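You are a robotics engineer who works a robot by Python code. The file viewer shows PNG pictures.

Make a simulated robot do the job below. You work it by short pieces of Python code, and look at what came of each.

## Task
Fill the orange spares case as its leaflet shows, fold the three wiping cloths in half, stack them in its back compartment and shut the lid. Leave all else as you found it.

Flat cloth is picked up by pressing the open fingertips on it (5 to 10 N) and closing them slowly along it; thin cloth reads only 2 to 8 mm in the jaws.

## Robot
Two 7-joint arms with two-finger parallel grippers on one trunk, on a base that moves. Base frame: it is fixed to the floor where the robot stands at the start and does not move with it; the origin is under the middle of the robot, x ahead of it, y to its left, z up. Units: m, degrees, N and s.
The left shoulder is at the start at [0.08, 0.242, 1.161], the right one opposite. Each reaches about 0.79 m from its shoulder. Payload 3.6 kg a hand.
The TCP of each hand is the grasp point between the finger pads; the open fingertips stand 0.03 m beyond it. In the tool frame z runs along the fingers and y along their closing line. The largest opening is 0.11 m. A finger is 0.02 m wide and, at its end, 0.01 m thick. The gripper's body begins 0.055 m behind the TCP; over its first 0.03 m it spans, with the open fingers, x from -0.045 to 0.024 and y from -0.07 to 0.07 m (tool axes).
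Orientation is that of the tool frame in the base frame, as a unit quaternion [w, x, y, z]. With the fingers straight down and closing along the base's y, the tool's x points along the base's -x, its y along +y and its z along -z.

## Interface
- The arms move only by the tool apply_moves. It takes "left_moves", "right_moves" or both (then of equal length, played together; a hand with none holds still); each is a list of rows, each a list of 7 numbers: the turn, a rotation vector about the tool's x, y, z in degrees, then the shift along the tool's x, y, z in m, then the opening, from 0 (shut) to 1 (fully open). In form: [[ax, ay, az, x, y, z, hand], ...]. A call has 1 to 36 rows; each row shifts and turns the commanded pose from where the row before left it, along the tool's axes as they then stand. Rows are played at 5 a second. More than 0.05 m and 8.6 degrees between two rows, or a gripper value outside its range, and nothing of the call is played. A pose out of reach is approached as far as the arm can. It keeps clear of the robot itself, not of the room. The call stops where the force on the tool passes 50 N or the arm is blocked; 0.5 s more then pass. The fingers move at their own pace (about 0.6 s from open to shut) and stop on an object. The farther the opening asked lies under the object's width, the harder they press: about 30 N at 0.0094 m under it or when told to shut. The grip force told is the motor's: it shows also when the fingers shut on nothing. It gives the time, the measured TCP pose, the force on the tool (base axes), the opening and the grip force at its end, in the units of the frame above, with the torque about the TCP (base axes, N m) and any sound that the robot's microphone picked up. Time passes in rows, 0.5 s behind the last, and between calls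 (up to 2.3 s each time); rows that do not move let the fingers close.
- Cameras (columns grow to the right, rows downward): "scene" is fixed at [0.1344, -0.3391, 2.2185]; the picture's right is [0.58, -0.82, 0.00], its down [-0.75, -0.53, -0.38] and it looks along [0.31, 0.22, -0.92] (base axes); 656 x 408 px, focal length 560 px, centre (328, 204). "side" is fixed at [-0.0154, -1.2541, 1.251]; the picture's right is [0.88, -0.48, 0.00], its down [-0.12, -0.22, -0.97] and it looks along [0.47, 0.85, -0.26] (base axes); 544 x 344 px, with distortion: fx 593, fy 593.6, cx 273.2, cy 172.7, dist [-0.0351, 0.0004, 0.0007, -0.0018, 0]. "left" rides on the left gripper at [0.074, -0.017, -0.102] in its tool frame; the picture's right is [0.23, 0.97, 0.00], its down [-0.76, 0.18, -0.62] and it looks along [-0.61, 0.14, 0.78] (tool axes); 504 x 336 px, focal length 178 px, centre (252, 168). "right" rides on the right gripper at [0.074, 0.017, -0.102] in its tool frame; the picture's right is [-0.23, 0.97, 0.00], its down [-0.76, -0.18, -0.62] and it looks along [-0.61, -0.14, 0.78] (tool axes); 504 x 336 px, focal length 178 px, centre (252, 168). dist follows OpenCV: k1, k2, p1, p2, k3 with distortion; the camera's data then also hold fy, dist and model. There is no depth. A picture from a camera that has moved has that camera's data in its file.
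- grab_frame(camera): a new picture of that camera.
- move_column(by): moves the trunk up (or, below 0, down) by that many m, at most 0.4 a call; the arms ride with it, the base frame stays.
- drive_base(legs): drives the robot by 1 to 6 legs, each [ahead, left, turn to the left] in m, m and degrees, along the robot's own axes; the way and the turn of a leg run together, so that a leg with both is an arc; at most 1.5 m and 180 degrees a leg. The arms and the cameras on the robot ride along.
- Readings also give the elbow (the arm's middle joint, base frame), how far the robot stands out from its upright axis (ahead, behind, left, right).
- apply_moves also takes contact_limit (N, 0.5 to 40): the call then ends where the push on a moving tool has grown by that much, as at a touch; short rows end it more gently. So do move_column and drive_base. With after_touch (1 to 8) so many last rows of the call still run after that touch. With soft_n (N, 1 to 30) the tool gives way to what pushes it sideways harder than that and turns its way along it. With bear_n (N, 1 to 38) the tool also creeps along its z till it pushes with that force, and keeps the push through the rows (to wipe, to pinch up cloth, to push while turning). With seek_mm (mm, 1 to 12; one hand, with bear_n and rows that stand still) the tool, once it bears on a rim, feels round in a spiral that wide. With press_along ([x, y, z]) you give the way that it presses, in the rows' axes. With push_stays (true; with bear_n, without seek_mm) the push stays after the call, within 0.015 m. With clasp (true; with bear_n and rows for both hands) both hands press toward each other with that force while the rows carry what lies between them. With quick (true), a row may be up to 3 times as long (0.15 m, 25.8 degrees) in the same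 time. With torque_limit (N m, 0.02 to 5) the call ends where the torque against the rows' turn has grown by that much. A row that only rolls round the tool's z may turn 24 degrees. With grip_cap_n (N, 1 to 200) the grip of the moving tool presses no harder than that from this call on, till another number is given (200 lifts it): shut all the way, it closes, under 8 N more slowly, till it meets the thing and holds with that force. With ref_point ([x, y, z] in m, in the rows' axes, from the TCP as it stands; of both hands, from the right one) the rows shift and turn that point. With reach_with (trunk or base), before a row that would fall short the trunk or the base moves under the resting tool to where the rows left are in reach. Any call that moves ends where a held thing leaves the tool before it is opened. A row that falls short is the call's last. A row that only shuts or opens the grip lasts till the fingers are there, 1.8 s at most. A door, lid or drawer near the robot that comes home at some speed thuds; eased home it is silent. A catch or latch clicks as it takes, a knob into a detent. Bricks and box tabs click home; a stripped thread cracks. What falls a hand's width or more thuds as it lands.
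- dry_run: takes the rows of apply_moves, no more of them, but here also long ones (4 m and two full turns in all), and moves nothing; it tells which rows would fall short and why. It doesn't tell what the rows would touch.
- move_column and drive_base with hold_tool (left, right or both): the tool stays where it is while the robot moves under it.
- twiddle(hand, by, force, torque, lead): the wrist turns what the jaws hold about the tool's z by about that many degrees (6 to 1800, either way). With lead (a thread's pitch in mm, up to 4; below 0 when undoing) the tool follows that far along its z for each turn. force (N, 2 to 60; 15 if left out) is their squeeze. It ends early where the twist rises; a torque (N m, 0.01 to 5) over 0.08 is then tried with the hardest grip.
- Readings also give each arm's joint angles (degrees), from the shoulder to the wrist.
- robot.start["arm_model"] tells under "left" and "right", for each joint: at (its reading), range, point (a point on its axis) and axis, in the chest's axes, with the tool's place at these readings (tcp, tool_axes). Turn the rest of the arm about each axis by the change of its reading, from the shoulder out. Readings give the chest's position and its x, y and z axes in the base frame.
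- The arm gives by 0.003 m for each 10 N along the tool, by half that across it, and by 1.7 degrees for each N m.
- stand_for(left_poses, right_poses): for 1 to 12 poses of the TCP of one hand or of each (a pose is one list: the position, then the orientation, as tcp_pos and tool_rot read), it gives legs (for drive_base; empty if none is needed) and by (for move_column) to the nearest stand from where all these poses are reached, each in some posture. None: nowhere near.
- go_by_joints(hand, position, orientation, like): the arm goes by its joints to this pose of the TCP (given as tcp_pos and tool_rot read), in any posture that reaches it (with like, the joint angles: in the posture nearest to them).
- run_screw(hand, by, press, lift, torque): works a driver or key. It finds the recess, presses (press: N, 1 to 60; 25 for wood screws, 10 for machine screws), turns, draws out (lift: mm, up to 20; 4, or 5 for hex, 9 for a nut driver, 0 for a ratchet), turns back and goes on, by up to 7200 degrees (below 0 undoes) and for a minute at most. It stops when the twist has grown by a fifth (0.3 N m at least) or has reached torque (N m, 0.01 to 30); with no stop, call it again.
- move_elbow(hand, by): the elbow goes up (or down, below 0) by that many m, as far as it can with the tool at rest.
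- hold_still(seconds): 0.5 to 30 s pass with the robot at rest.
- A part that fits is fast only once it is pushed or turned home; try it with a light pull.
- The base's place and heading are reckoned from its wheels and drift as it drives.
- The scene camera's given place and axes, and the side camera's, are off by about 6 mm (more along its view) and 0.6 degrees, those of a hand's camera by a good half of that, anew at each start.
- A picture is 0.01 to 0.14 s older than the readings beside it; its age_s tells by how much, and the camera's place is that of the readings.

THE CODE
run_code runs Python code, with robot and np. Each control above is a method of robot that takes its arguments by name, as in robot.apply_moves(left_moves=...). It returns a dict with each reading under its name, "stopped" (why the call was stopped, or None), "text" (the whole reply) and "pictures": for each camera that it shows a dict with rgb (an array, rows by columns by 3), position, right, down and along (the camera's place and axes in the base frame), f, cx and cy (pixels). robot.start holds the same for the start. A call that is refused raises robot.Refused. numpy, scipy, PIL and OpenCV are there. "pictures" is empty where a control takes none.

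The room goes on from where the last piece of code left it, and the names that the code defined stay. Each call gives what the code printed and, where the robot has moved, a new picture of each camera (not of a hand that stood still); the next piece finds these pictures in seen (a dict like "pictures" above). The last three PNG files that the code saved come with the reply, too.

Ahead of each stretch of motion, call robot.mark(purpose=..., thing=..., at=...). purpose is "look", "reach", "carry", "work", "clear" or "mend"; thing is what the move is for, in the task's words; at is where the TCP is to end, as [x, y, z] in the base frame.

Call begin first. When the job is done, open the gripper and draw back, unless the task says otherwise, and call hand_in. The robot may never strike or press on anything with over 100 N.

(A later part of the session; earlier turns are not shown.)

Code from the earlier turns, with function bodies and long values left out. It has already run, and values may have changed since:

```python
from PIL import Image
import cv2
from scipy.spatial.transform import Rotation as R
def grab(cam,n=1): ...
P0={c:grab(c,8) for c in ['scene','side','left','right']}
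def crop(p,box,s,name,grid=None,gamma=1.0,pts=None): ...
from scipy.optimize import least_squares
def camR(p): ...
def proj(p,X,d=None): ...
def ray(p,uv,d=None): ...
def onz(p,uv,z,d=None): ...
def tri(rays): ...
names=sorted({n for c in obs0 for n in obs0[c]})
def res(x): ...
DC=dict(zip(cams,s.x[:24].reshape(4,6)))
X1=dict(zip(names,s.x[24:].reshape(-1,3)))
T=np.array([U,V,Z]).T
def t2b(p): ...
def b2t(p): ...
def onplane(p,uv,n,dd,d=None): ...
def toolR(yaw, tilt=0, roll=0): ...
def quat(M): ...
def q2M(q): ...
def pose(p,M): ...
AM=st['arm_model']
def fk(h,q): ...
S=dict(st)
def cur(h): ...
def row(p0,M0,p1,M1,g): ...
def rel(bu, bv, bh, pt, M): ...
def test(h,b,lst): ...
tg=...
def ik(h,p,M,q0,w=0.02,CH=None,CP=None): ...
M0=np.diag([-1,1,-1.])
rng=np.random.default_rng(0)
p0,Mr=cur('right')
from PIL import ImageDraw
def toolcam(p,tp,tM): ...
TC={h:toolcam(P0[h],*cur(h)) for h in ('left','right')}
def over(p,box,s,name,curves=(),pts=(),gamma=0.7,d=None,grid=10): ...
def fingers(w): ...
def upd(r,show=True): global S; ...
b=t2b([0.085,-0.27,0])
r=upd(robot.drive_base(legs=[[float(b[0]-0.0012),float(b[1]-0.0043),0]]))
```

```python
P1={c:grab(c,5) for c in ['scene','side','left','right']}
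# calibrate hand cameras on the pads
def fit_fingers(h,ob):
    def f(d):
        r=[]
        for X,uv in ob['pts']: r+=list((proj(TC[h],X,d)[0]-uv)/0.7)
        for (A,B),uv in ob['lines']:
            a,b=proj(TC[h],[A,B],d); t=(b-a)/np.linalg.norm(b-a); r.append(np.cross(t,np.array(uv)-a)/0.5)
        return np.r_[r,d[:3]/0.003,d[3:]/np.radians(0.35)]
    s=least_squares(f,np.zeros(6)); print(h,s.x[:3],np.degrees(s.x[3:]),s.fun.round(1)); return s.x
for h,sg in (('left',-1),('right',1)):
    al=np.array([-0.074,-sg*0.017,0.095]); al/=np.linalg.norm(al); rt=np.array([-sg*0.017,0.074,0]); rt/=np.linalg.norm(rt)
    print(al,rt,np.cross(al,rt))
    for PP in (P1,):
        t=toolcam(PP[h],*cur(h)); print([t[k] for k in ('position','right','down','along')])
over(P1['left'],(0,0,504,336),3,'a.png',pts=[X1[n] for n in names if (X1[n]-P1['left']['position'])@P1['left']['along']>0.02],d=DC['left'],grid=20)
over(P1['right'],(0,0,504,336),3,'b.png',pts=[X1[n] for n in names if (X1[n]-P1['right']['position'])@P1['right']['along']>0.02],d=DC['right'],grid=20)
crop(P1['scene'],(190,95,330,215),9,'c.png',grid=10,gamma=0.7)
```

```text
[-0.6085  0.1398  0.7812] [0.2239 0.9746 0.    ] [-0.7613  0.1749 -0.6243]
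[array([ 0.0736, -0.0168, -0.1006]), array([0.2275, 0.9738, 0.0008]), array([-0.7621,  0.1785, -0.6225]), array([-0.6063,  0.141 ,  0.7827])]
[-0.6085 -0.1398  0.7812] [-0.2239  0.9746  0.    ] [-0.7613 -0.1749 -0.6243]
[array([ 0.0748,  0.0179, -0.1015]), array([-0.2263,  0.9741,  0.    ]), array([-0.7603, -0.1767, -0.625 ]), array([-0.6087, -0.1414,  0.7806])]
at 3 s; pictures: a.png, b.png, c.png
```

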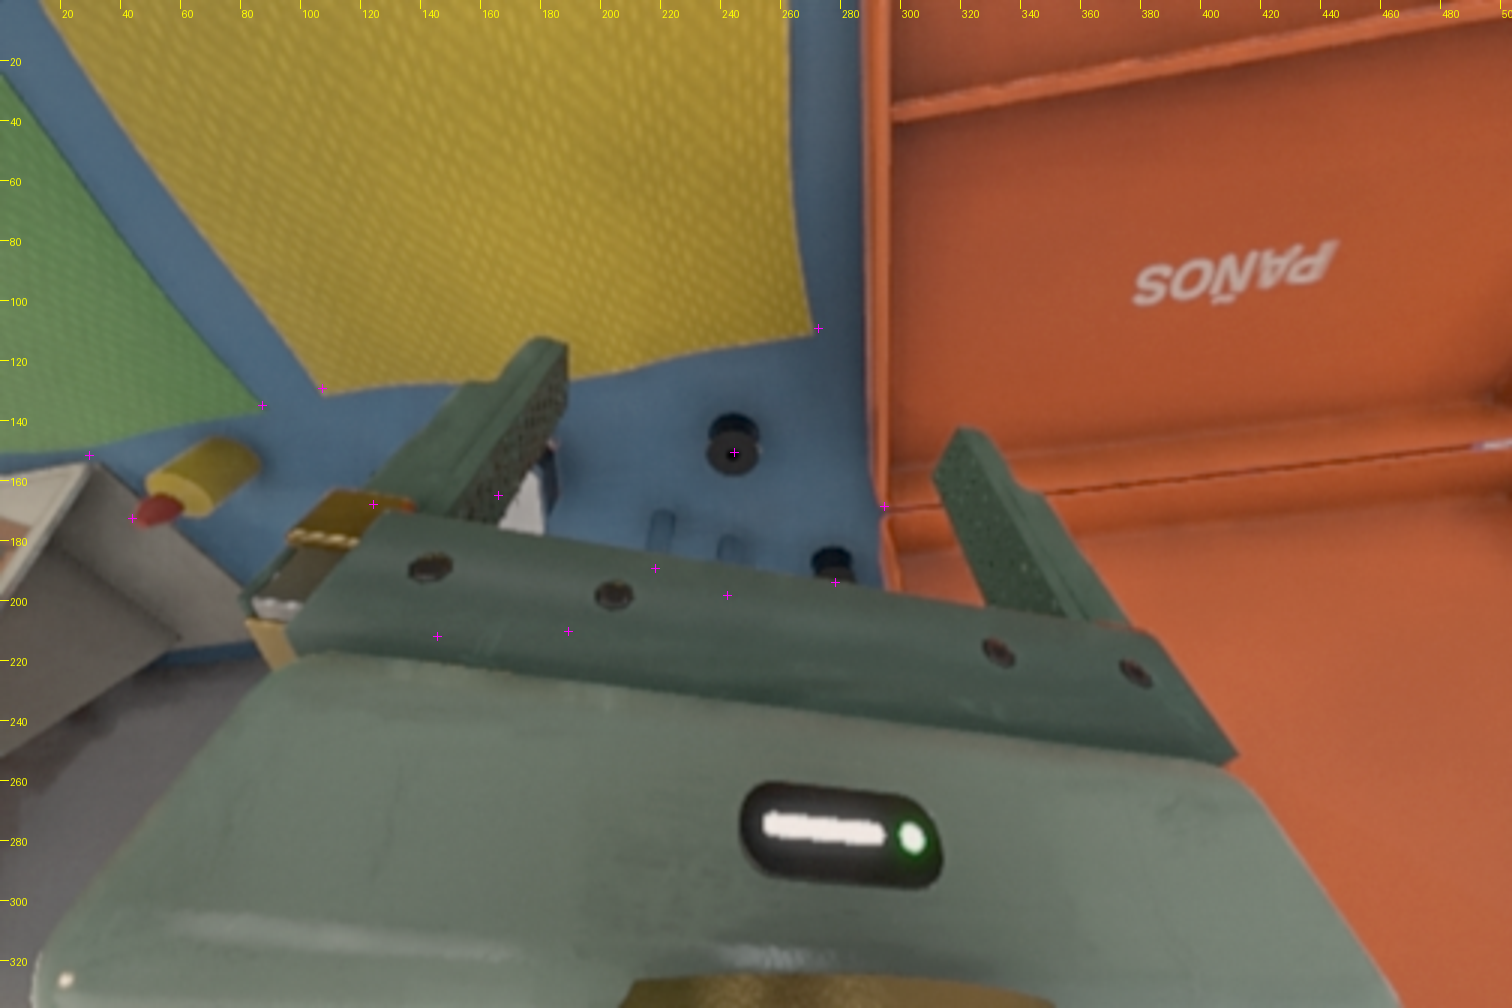

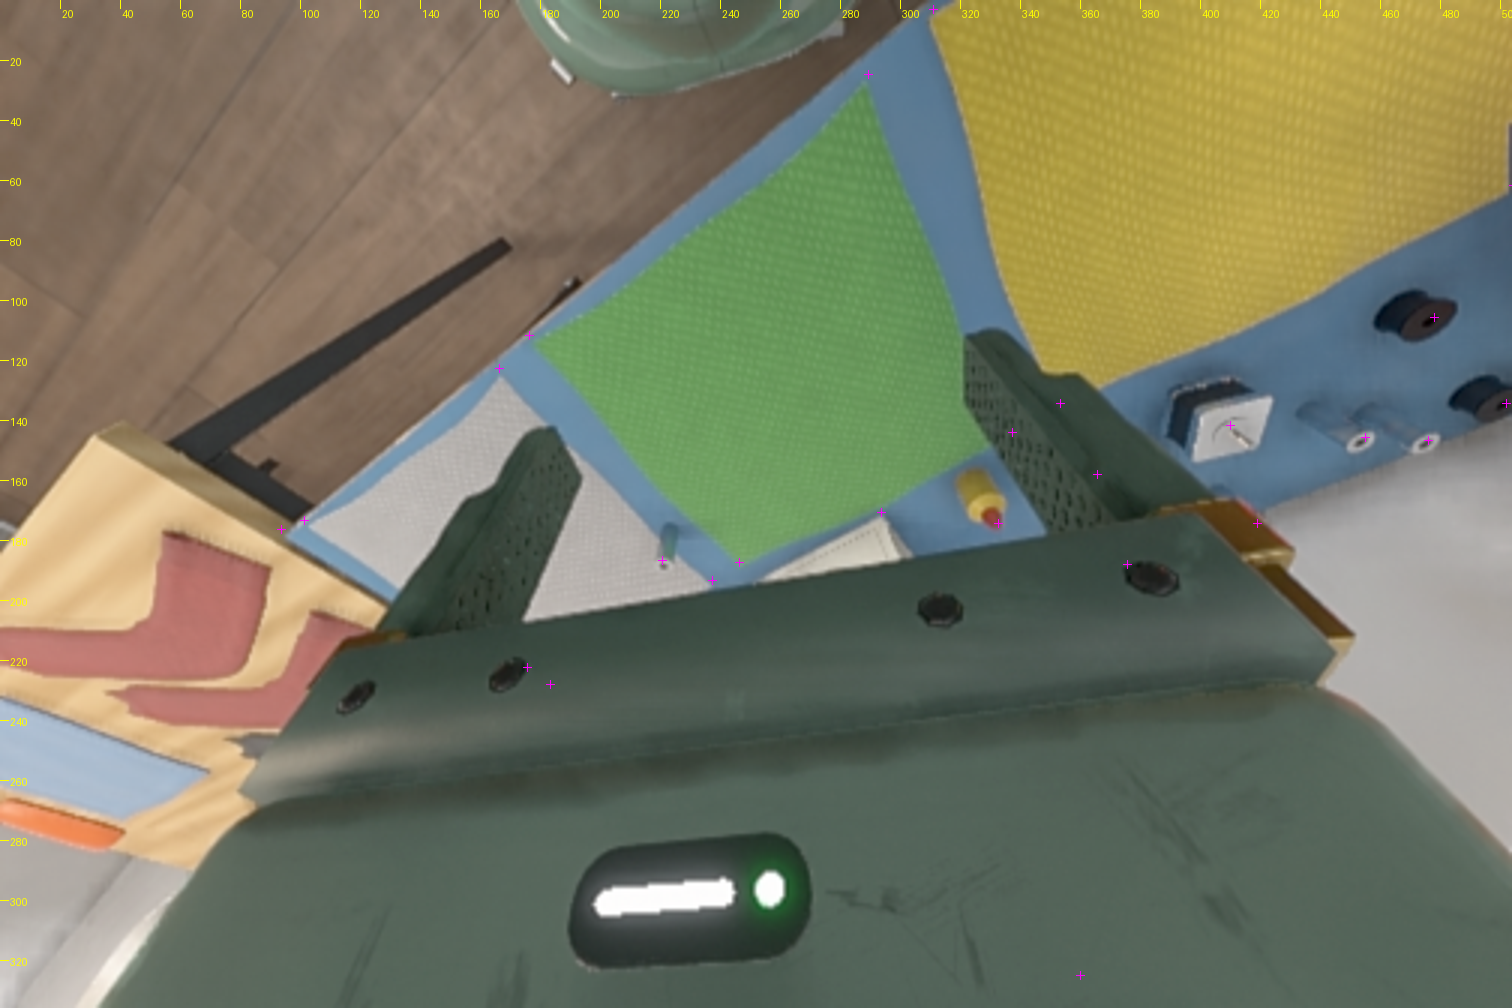

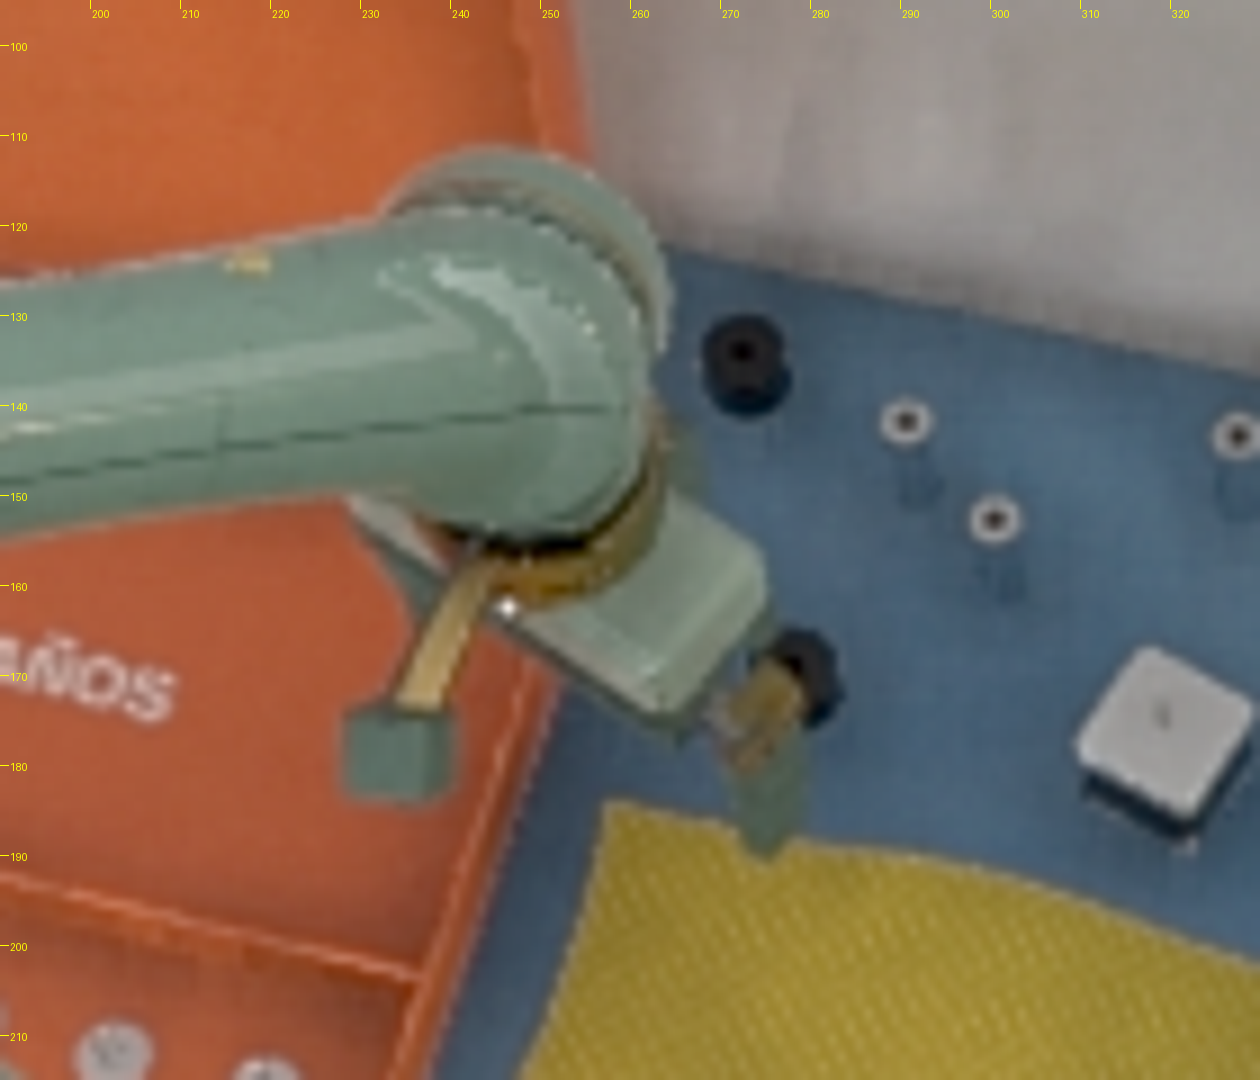

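```python
from scipy.spatial.transform import Slerp
# nominal mounts (camera in tool frame)
MOUNT={}
for h,sg in (('left',-1),('right',1)):
    al=np.array([-0.6075,-sg*0.1415,0.7816]); al/=np.linalg.norm(al); rt=np.array([-sg*0.1415,0.6075,0]); rt/=np.linalg.norm(rt)
    MOUNT[h]=dict(position=np.array([0.074,sg*0.0172,-0.1015]),right=rt,down=np.cross(al,rt),along=al,f=177.7,cx=252.,cy=168.)
    TC[h]={**MOUNT[h],'rgb':P0[h]['rgb']}
DF={}
DF['left']=fit_fingers('left',dict(pts=[([.01,-.055,.03],(189.5,114.6)),([-.01,-.055,.03],(189.3,135.4)),([.01,.055,.03],(320,142.3)),([-.01,.055,.03],(311.1,158.6))],lines=[(([-.01,-.055,.03],[-.01,-.055,0]),(166.4,175)),(([-.01,.055,.03],[-.01,.055,0]),(328.7,202.3))]))
DF['right']=fit_fingers('right',dict(pts=[([.01,.055,.03],(321.3,111.8)),([-.01,.055,.03],(321.3,134)),([.01,-.055,.03],(184.8,142.3)),([-.01,-.055,.03],(194.2,159.3))],lines=[(([-.01,.055,.03],[-.01,.055,0]),(348.9,178.3)),(([-.01,-.055,.03],[-.01,-.055,0]),(174.3,207))]))
def toolpose(p,h):
    M=camR(p)@camR(MOUNT[h]).T; return np.array(p['position'])-M@MOUNT[h]['position'],M
CMD={h:toolpose(P1[h],h) for h in ('left','right')}; GR={'left':1.0,'right':1.0}
print(CMD['left'][0],cur('left')[0],CMD['right'][0],cur('right')[0])
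def dense(p0,M0,g0,wps):
    # wps: (pos, M or None, grip or None, corner radius); returns densely sampled path
    P=[np.array(p0,float)]+[np.array(w[0],float) for w in wps]; rad=[0]+[w[3] if len(w)>3 else 0.03 for w in wps]
    pts=[P[0]]; key=[0]
    for i in range(1,len(P)):
        if i<len(P)-1:
            a=P[i-1]-P[i]; b=P[i+1]-P[i]; la=np.linalg.norm(a); lb=np.linalg.norm(b)
            A=P[i]+a/max(la,1e-9)*min(rad[i],la*0.5); B=P[i]+b/max(lb,1e-9)*min(rad[i],lb*0.5)
            pts+=list(np.linspace(pts[-1],A,30)[1:]); t=np.linspace(0,1,21)[1:,None]
            key.append(len(pts)+9); pts+=list((1-t)**2*A+2*t*(1-t)*P[i]+t*t*B)
        else:
            pts+=list(np.linspace(pts[-1],P[i],30)[1:]); key.append(len(pts)-1)
    pts=np.array(pts); s=np.r_[0,np.cumsum(np.linalg.norm(np.diff(pts,axis=0),axis=1)+1e-6)]
    kM=[(0,M0)]+[(s[key[i+1]],w[1]) for i,w in enumerate(wps) if w[1] is not None]
    if kM[-1][0]<s[-1]: kM.append((s[-1],kM[-1][1]))
    kg=[(0,g0)]+[(s[key[i+1]],w[2]) for i,w in enumerate(wps) if w[2] is not None]
    Rs=Slerp([k[0] for k in kM],R.from_matrix([k[1] for k in kM]))(s)
    g=np.interp(s,[k[0] for k in kg],[k[1] for k in kg])
    return pts,Rs,g
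def cost(d,step,astep):
    pts,Rs,g=d
    return np.r_[0,np.cumsum(np.maximum(np.linalg.norm(np.diff(pts,axis=0),axis=1)/step,np.degrees((Rs[:-1].inv()*Rs[1:]).magnitude())/astep)+1e-9)]
def sample(d,c,n):
    w=np.ones(n)
    if n>=5: w[0]=0.5;w[-1]=0.3;w[-2]=0.7
    elif n>=2: w[-1]=0.6
    t=np.minimum(np.cumsum(w)/w.sum()*c[-1],c[-1]); pts,Rs,g=d
    return np.stack([np.interp(t,c,pts[:,k]) for k in range(3)],1),Slerp(c,Rs)(t).as_matrix(),np.interp(t,c,g)
def plan(step=0.045,astep=8.0,n=None,**hw):
    D={h:dense(*CMD[h],GR[h],w) for h,w in hw.items()}; C={h:cost(D[h],step,astep) for h in D}
    if n is None:
        m=max(c[-1] for c in C.values()); n=1
        while (n-1.5 if n>=5 else (n-0.4 if n>=2 else 1))<m: n+=1
    out={}; ends={}
    for h in D:
        ps,Ms,gs=sample(D[h],C[h],n); p0,M0=CMD[h]; rows=[]
        for p,M,g in zip(ps,Ms,gs):
            rows.append(row(p0,M0,p,M,float(np.clip(g,0,1)))); p0,M0=p,M
        out[h+'_moves']=rows; ends[h]=(p0,M0,float(gs[-1]))
    return out,ends
LAST={}
def run(pl,tail=None,**kw):
    out,ends=pl; out={k:list(v) for k,v in out.items()}
    if tail is not None:
        for h in ends:
            out[h+'_moves']+=[[0,0,0,0,0,0,g] for g in tail]; ends[h]=(ends[h][0],ends[h][1],tail[-1])
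    r=upd(robot.apply_moves(**out,**kw)); LAST['r']=r
    for h in ends:
        GR[h]=ends[h][2]
        tp=toolpose(r['pictures'][h],h) if h in r['pictures'] else cur(h)
        if r['stopped'] or 'bear_n' in kw or 'soft_n' in kw: CMD[h]=tp
        else:
            print(h,'reached minus aimed',b2t(tp[0]-ends[h][0])*1000,np.degrees(R.from_matrix(tp[1]@ends[h][1].T).as_rotvec()))
            CMD[h]=ends[h][:2]
    ex=[l for l in r['text'].split('\n') if not l.startswith(('left_','right_','clock','trunk t','robot x','stands','chest'))]
    if ex: print(ex)
    return r
def dry(pl): 
    t=robot.dry_run(**pl[0])['text']; print(len(list(pl[0].values())[0]),'rows:',t); return 'every row' in t
def tip(pt,M): return t2b(pt)-0.03*M[:,2]
BASE=np.array([0.1817,-0.2323,0])
Mm1=toolR(-16.4,12)
Mpark=toolR(-21.3-80)
pl=plan(left=[(tip([0.628,-0.160,0.858],Mm1),Mm1,0.62)],right=[(BASE+[0.44,-0.18,1.04],None,None,0.15),(BASE+[0.36,-0.42,1.02],Mpark,0.62)])
dry(pl)
```

```text
left [-0.0022  0.0021 -0.0012] [-0.0587 -0.2516  0.0476] [-0.2 -1.5 -0.2  0.9  0.4 -1.2 -1.   1.8  0.5  0.  -0.7  0.7 -0.4 -0.2 -0.7  0.1]
right [0.0002 0.0019 0.005 ] [ 0.0104 -0.0445  0.0921] [-0.  -0.9 -0.3  1.2 -0.6 -1.8  0.6  1.1 -0.3  0.5  0.1  0.6  1.7  0.  -0.1  0.3]
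[0.5321 0.1851 0.9417] [0.5318 0.1848 0.9427] [ 0.4645 -0.2135  1.0437] [ 0.4651 -0.2142  1.0436]
13 rows: every row is in reach
at 3 s; pictures: scene, side
```

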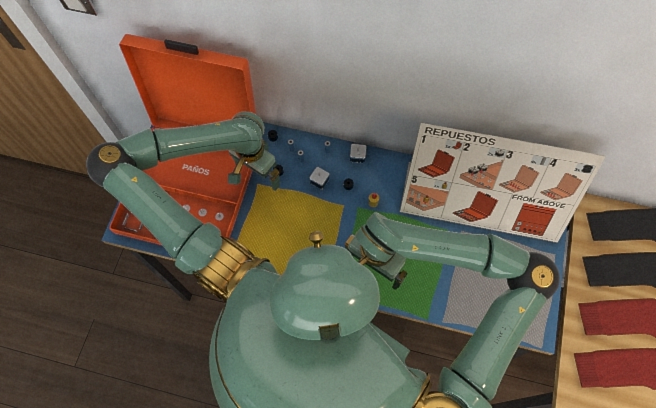

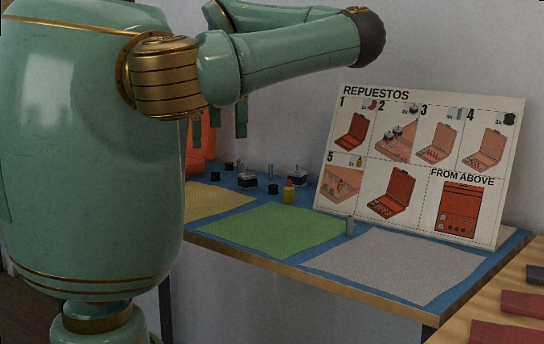

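```python
robot.mark(purpose='reach',thing='first motor',at=list(tip([0.628,-0.160,0.812],Mm1)))
r=run(pl)
print(S['left_joint angles'],S['right_joint angles'],S['chest position'])
G1=grab('left',4)
crop(G1,(150,40,370,200),7,'a.png',grid=10,gamma=0.7)
```

```text
stopped: None | left t=[ 0.6214 -0.1578  0.8878] F=[0.2, 0.5, -0.1] w=0.0689 gf=0.1 | right t=[ 0.2674 -0.8049  1.0201] F=[-0.2, 0.0, 0.1] w=0.0686 gf=0.1
left reached minus aimed [-0.5934  0.4263  0.4556] [0.0524 0.0562 0.0601]
right reached minus aimed [-0.368  -0.3932  0.1   ] [ 0.2492 -0.0595  0.1395]
["left joints allow a turn about the tool's z of: [250.0, -80.0]", "right joints allow a turn about the tool's z of: [280.0, -60.0]"]
[-47.4, 127.8, 29.7, 119.5, 92.8, -55.0, 84.7] [105.6, 90.8, -85.9, 123.7, -126.1, 121.4, -108.3] [0.2423, -0.2323, 1.1641]
at 6 s; pictures: scene, right, left, side, a.png
```

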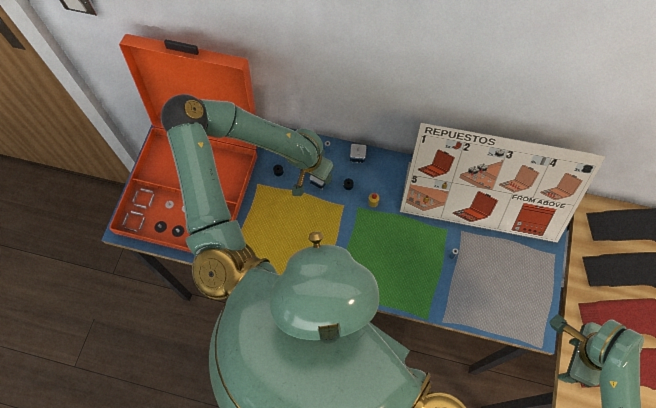

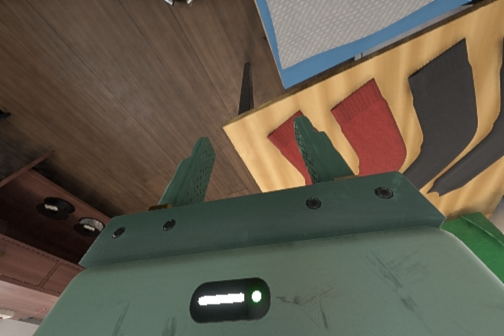

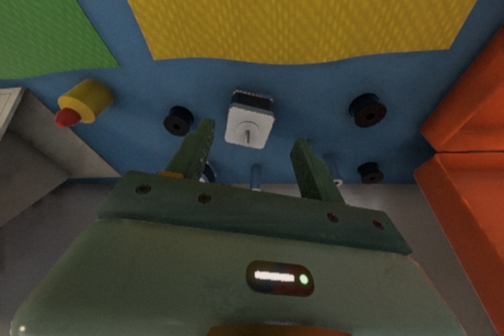

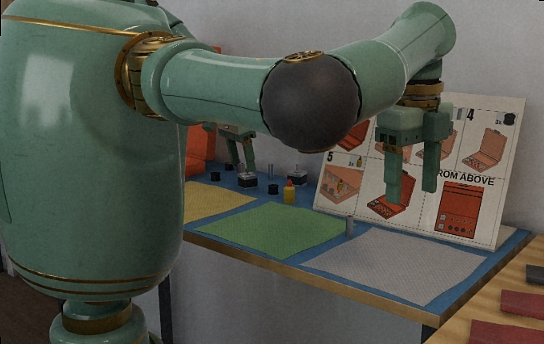

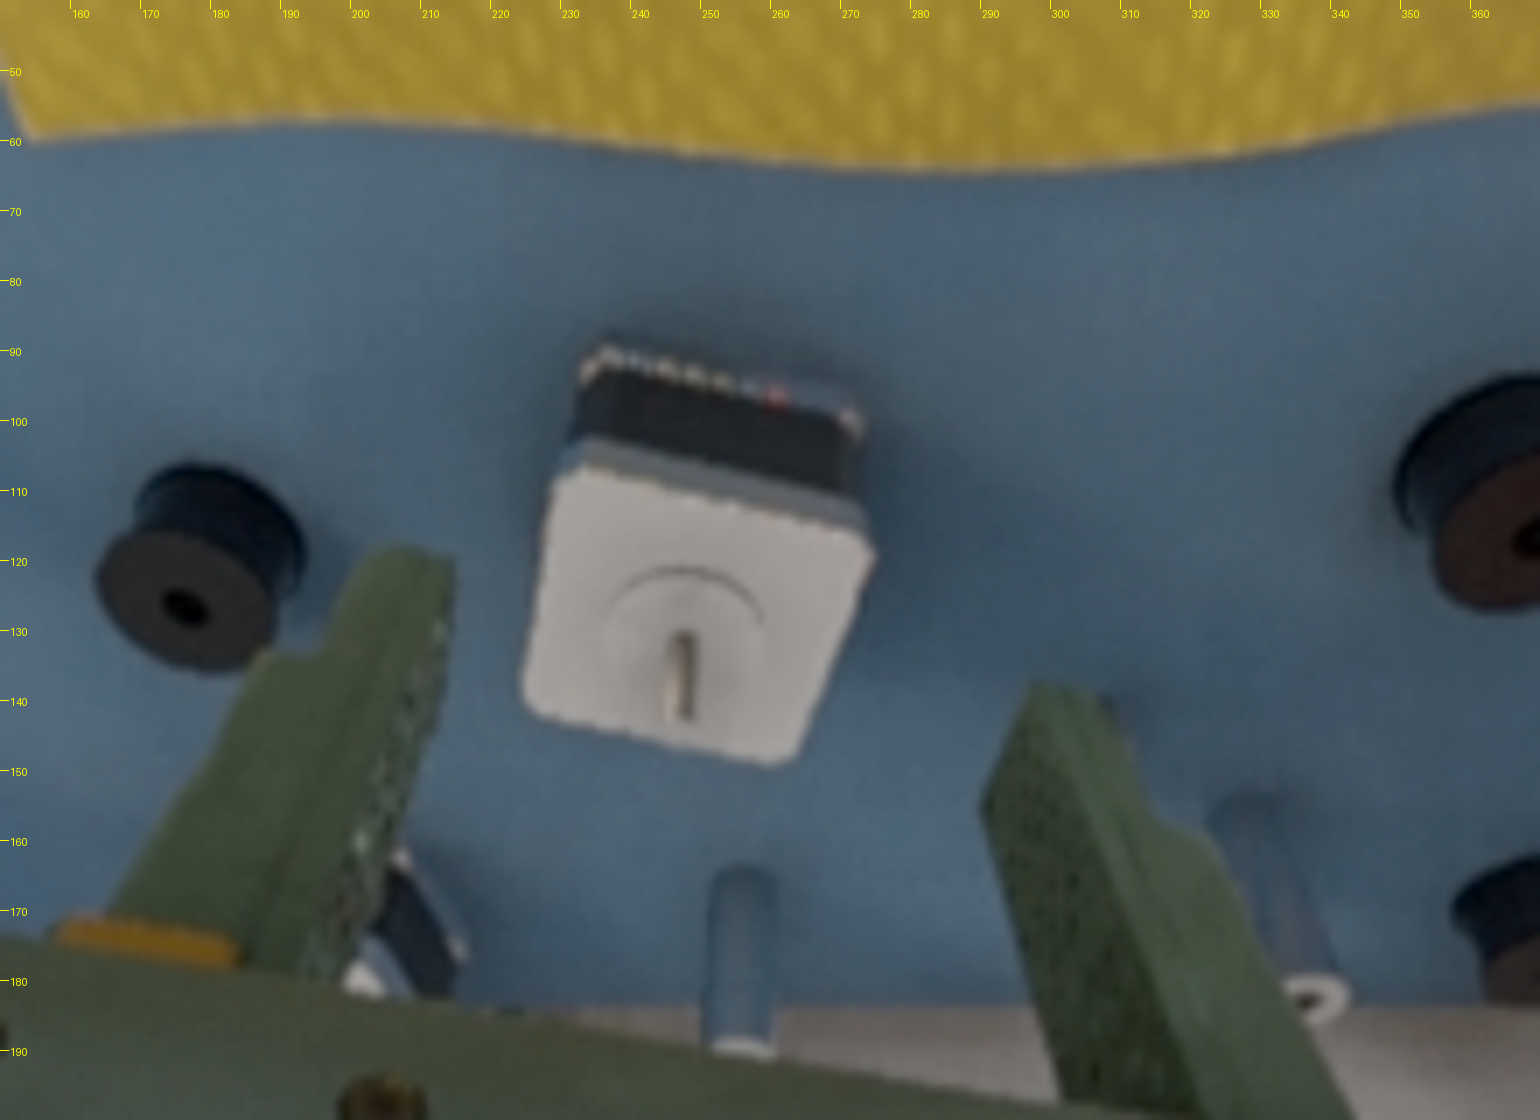

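```python
from scipy.ndimage import map_coordinates, gaussian_filter
def samp(img,uv): return np.stack([map_coordinates(img[...,k],[uv[...,1]-0.5,uv[...,0]-0.5],order=1,mode='nearest') for k in range(img.shape[2])],-1)
def circ(c,r,n=40,a0=0,a1=360):
    a=np.radians(np.linspace(a0,a1,n)); return np.array(c)+r*np.stack([np.cos(a),np.sin(a),0*a],1)
def seg(a,b,n=14): return np.linspace(np.array(a,float),np.array(b,float),n)
def hand_mask(h,w,extra=()):
    m=np.zeros((336,504),np.uint8); c=MOUNT[h]; d=DF[h]
    boxes=[((-.045,.025),(-.07,.07),(-.075,-.054))]
    for sg in (-1,1):
        boxes+=[((-.0105,.0115),(sg*w/2,sg*(w/2+.011)),(-.055,.0305)),((-.0115,.0125),(sg*w/2,sg*(w/2+.0175)),(-.055,.004))]
    for b in boxes:
        X=np.array([[x,y,z] for x in b[0] for y in b[1] for z in b[2]]); cv2.fillConvexPoly(m,cv2.convexHull(np.round(proj(c,X,d)-.5).astype(np.int32)),1)
    for X in extra: cv2.fillConvexPoly(m,cv2.convexHull(np.round(proj(c,X,d)-.5).astype(np.int32)),1)
    m[215:]=1
    return cv2.dilate(m,np.ones((5,5),np.uint8))
def efit(p,model,x0,sig,d=None,mask=None,ranges=(4,2.5,1.5,1.2),thr=4,verbose=True):
    # model(x) -> list of (polyline in base frame, polarity): +1 brighter on the left of the way (seen from above), -1 darker, 0 any
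    img=gaussian_filter(p['f32'],(0.5,0.5,0)); x0=np.array(x0,float); x=x0.copy(); sig=np.array(sig,float)
    for rg in ranges:
        cs=model(x); uv=[];nn=[];pol=[]
        for c,pl_ in cs:
            q=proj(p,c,d); t=np.gradient(q,axis=0); t/=np.linalg.norm(t,axis=1)[:,None]+1e-9
            uv.append(q); nn.append(np.stack([t[:,1],-t[:,0]],1)); pol+= [pl_]*len(c)
        uv=np.concatenate(uv);nn=np.concatenate(nn);pol=np.array(pol)
        o=np.arange(-rg,rg+1e-6,0.1); q=uv[:,None]+nn[:,None]*o[None,:,None]
        g3=samp(img,q+0.6*nn[:,None])-samp(img,q-0.6*nn[:,None]); g=np.linalg.norm(g3,axis=2)
        gs=g3[...,2]
        g=np.where((pol[:,None]!=0)&(gs*pol[:,None]<0),0,g)
        k=g.argmax(1); gm=g.max(1); ok=(gm>thr)&(k>0)&(k<len(o)-1)&(uv[:,0]>2)&(uv[:,0]<img.shape[1]-2)&(uv[:,1]>2)&(uv[:,1]<img.shape[0]-2)
        wgt=np.maximum(g-0.75*gm[:,None],0)*(np.abs(o[None]-o[k][:,None])<1.0); off=(wgt*o).sum(1)/(wgt.sum(1)+1e-9)
        if mask is not None: ok&=mask[np.clip(uv[:,1].astype(int),0,mask.shape[0]-1),np.clip(uv[:,0].astype(int),0,mask.shape[1]-1)]==0
        tgt=uv+nn*off[:,None]
        def f(z):
            xx=x0+z*sig; q=proj(p,np.concatenate([c for c,_ in model(xx)]),d)
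            e=((q-tgt)*nn).sum(1)[ok]/0.4
            return np.r_[np.sign(e)*np.sqrt(2*(np.sqrt(1+e*e)-1)),z]
        s=least_squares(f,(x-x0)/sig,diff_step=None,x_scale=1.0); x=x0+s.x*sig
    e=((proj(p,np.concatenate([c for c,_ in model(x)]),d)-tgt)*nn).sum(1)[ok]
    if verbose: print('fit',x.round(5),'n',ok.sum(),'/',len(ok),'med err px %.2f'%np.median(np.abs(e)))
    return x
def tb(X): return np.asarray(X)@T.T
def rz(a): return R.from_euler('z',a,degrees=True).as_matrix()
def motor_top(x):
    u,v,z,yaw,a=x; cs=[]
    for k in range(4):
        cs.append((tb(np.array([u,v,z])+seg([a/2,-.014,0],[a/2,.014,0])@rz(yaw+90*k).T),1))
    return cs
DL=DF['left']
for sg in ([.005,.005,1e-6,4,.003],[.005,.005,.01,4,1e-6]):
    xm=efit(G1,motor_top,[.630,-.163,.8315,-16.4,.0423],sg,DL,hand_mask('left',0.069))
over(G1,(200,70,320,170),10,'a.png',[c for c,_ in motor_top(xm)],d=DL)
# other parts: two-view check
for n,a,b_ in [('pB',(370.3,116.7),(244.3,152.3)),('yBR',(154.3,60),(108,131.5)),('gBL',(118.5,66),(87.5,137))]:
    print(n,b2t(tri([ray(G1,a,DL),ray(P1['left'],b_,DL)])),b2t(X1[n]))
print(b2t(onz(G1,(176.4,126.7),.8175,DL)),b2t(onz(G1,(336.7,182.9),.841,DL)))
```

```text
fit [  0.6308  -0.1656   0.8315 -16.6829   0.0428] n 27 / 56 med err px 0.10
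fit [  0.6295  -0.1654   0.8332 -16.6901   0.0423] n 27 / 56 med err px 0.10
pB [ 0.6383 -0.0468  0.8152] [ 0.6281 -0.0426  0.8175]
yBR [ 0.5848 -0.2547  0.7936] [ 0.5744 -0.2448  0.7975]
gBL [ 0.588  -0.2916  0.7953] [ 0.5787 -0.2819  0.7975]
[ 0.6433 -0.2488  0.8175] [ 0.7156 -0.0629  0.841 ]
at 6 s; pictures: a.png
```

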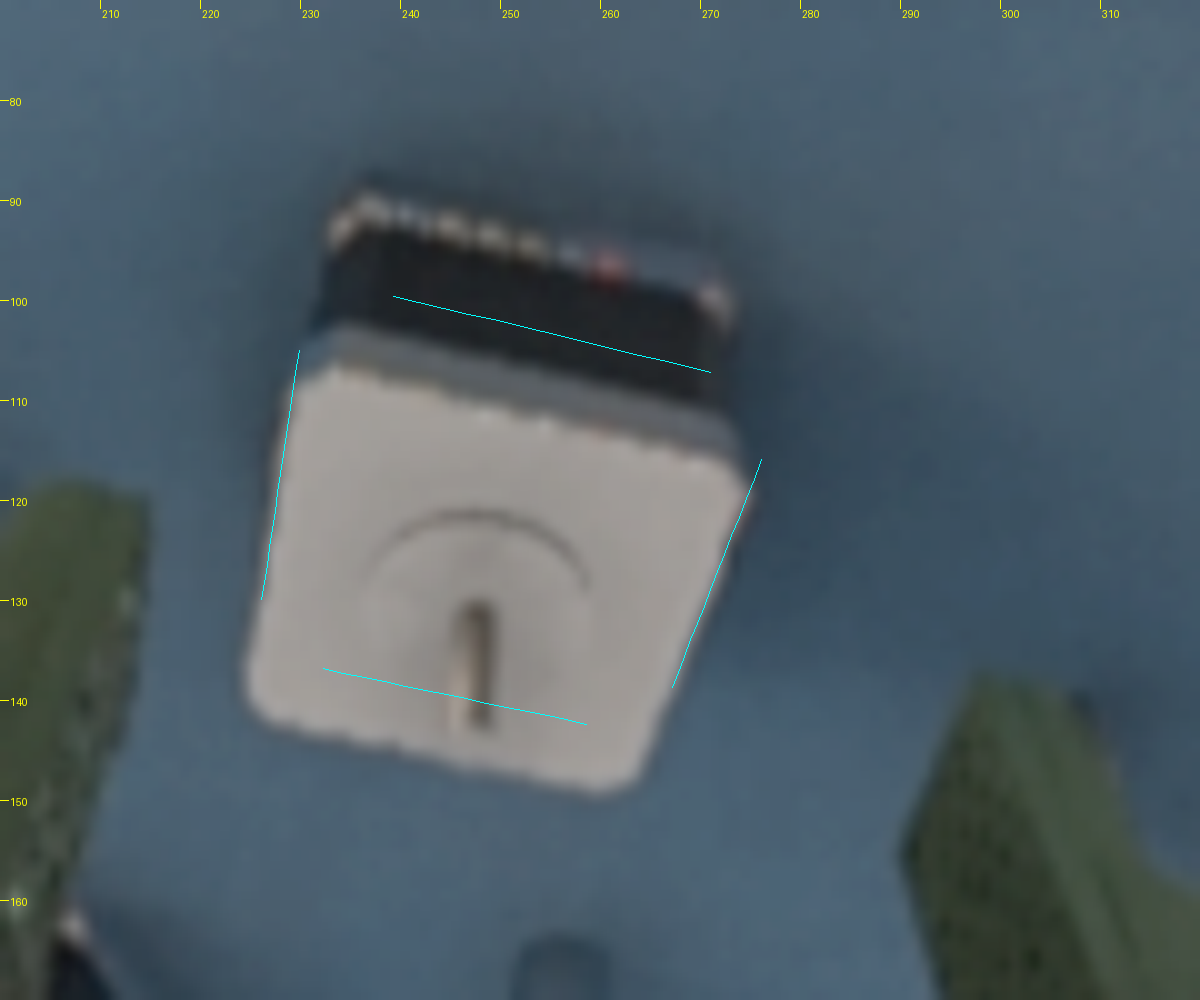

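```python
for sg in ([.005,.005,1e-6,4,.003],[.005,.005,.01,4,1e-6]):
    xm=efit(G1,motor_top,[.640,-.168,.829,-16.4,.042],sg,DL,hand_mask('left',0.069))
def motor_all(x):
    u,v,z,yaw,a,hh=x
    return motor_top(x[:5])+[(tb(np.array([u,v,z-hh])+seg([a/2,-.014,0],[a/2,.014,0])@rz(yaw+180).T),0)]
over(G1,(200,70,320,170),8,'a.png',[c for c,_ in motor_all(list(xm)+[0.034])],d=DL)
crop(G1,(0,0,504,220),3,'b.png',grid=20,gamma=0.7)
```

```text
fit [  0.641   -0.1684   0.829  -16.9902   0.0439] n 56 / 56 med err px 0.14
fit [  0.636   -0.1676   0.8353 -17.0526   0.042 ] n 56 / 56 med err px 0.15
at 6 s; pictures: a.png, b.png
```

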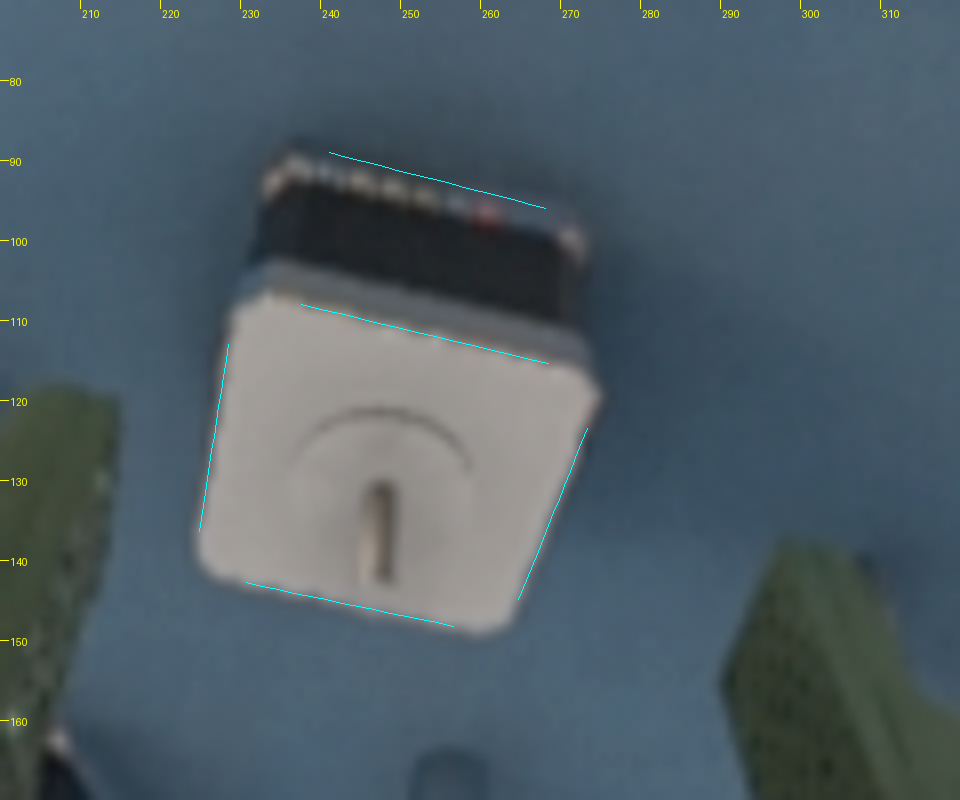

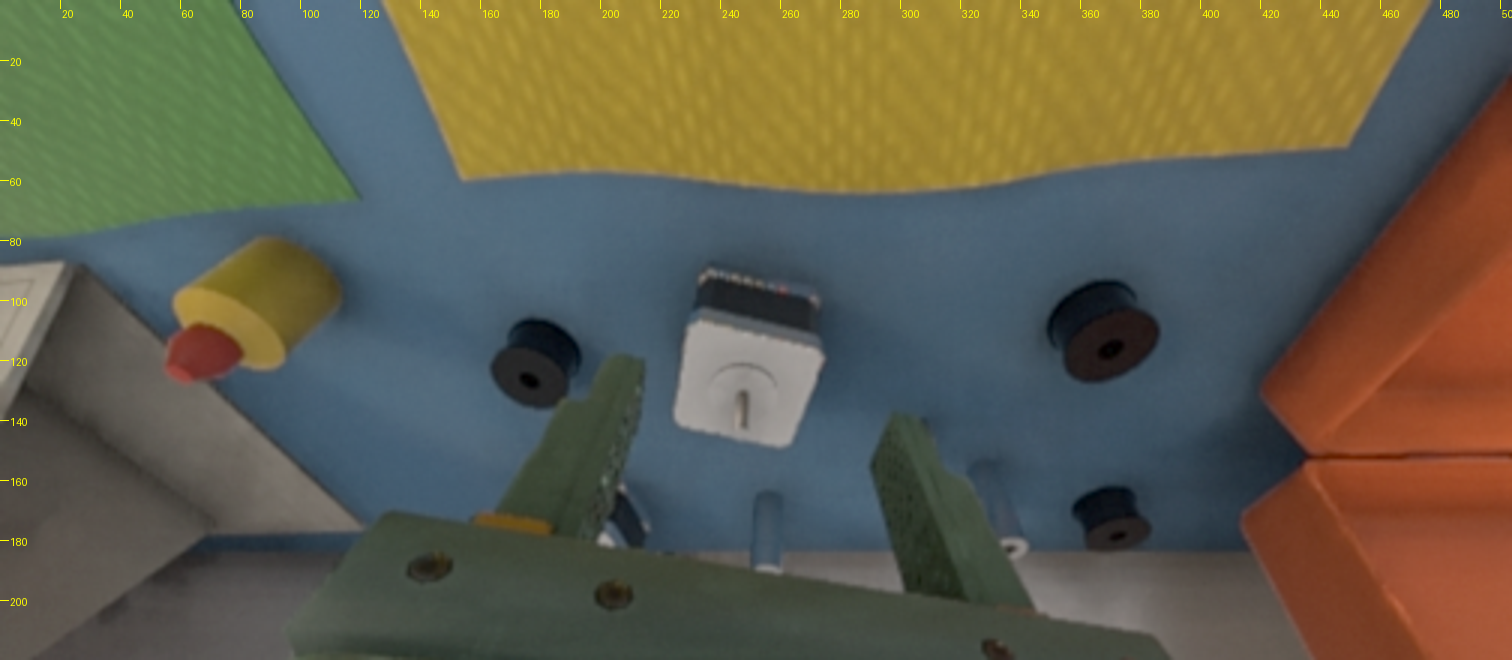

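```python
Mm1=toolR(-17,12)
pl=plan(step=0.02,left=[(tip([0.6385,-0.168,0.842],Mm1),Mm1,None,0.015),(tip([0.6405,-0.1685,0.8135],Mm1),Mm1,0.52)])
r=run(pl,tail=[0.52,0.25,0.25])
G2=grab('left',4)
crop(G2,(170,70,340,210),7,'a.png',grid=10,gamma=0.7)
```

```text
stopped: None | left t=[ 0.6341 -0.1663  0.844 ] F=[0.1, 0.2, -1.0] w=0.0418 gf=30.2 | right t=[ 0.268  -0.8046  1.02  ] F=[0.2, 0.1, -0.3] w=0.0686 gf=0.0
left reached minus aimed [-0.4287  0.3767  1.1556] [ 0.1322  0.173  -0.1364]
["left joints allow a turn about the tool's z of: [260.0, -80.0]"]
at 8 s; pictures: scene, left, side, a.png
```

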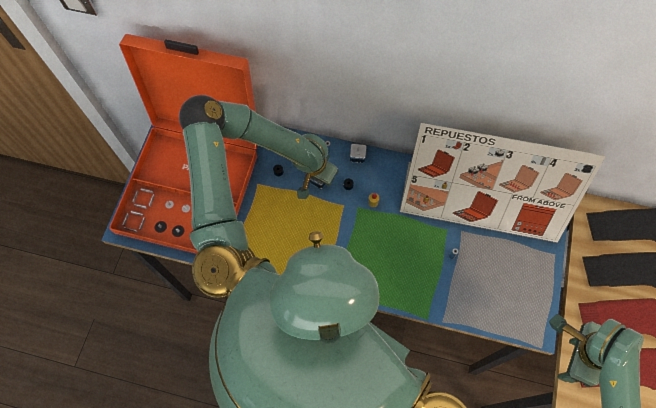

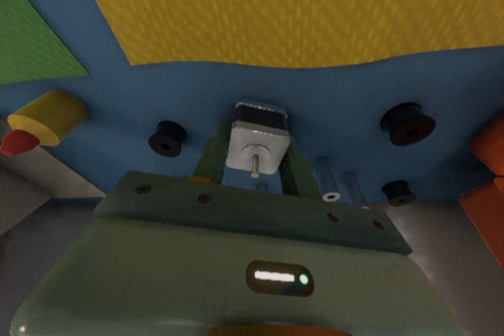

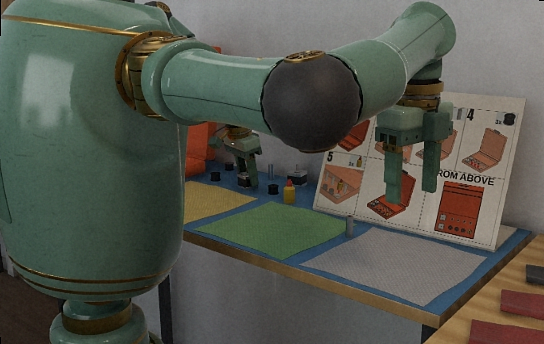

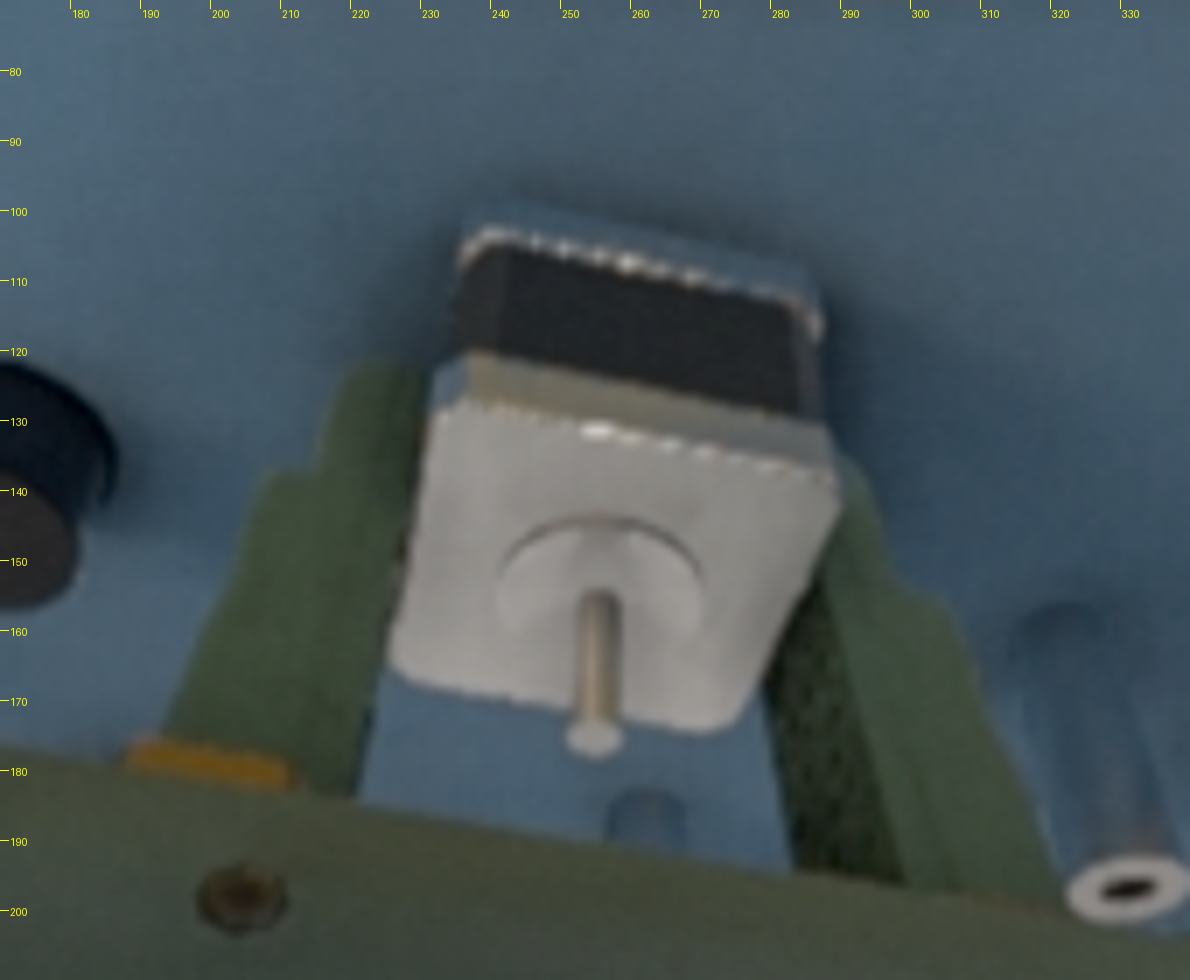

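```python
def lin(p):
    q=dict(p); q['f32']=255*(p['f32']/255.)**2.2*2.5; return q
for nm,G,w in (('G1',G1,0.069),('G2',G2,None)):
  for GG in (G,lin(G)):
    mk=hand_mask('left',w) if w else None
    xm=efit(GG,motor_top,[.6385,-.168,.832,-17,.0423],[.005,.005,.01,4,1e-6],DL,mk)
over(G2,(200,80,320,190),8,'a.png',[c for c,_ in motor_all(list(xm)+[0.034])],d=DL)
tp2,tM2=toolpose(G2,'left')
mot_tool=tM2.T@(t2b(xm[:3])-tp2); print('motor top centre in tool',mot_tool)
crop(G2,(0,0,504,220),3,'b.png',grid=20,gamma=0.7)
Mn=toolR(0,12)
dry(plan(left=[(tip([0.635,-0.165,0.90],Mm1),Mm1,None,0.04),(tip([0.47,0.10,0.92],Mn),None,None,0.1),(tip([0.465,0.293,0.90],Mn),Mn,None,0.04),(tip([0.465,0.293,0.852],Mn),Mn,None)]))
```

```text
fit [  0.6368  -0.1678   0.8344 -17.051    0.0423] n 56 / 56 med err px 0.14
fit [  0.6378  -0.1679   0.833  -17.0769   0.0423] n 56 / 56 med err px 0.13
fit [  0.6371  -0.1664   0.8346 -16.4748   0.0423] n 55 / 56 med err px 0.29
fit [  0.6381  -0.1665   0.8335 -16.5016   0.0423] n 55 / 56 med err px 0.33
motor top centre in tool [-0.0017  0.0007  0.0101]
16 rows: every row is in reach
at 8 s; pictures: scene, side, a.png, b.png
```

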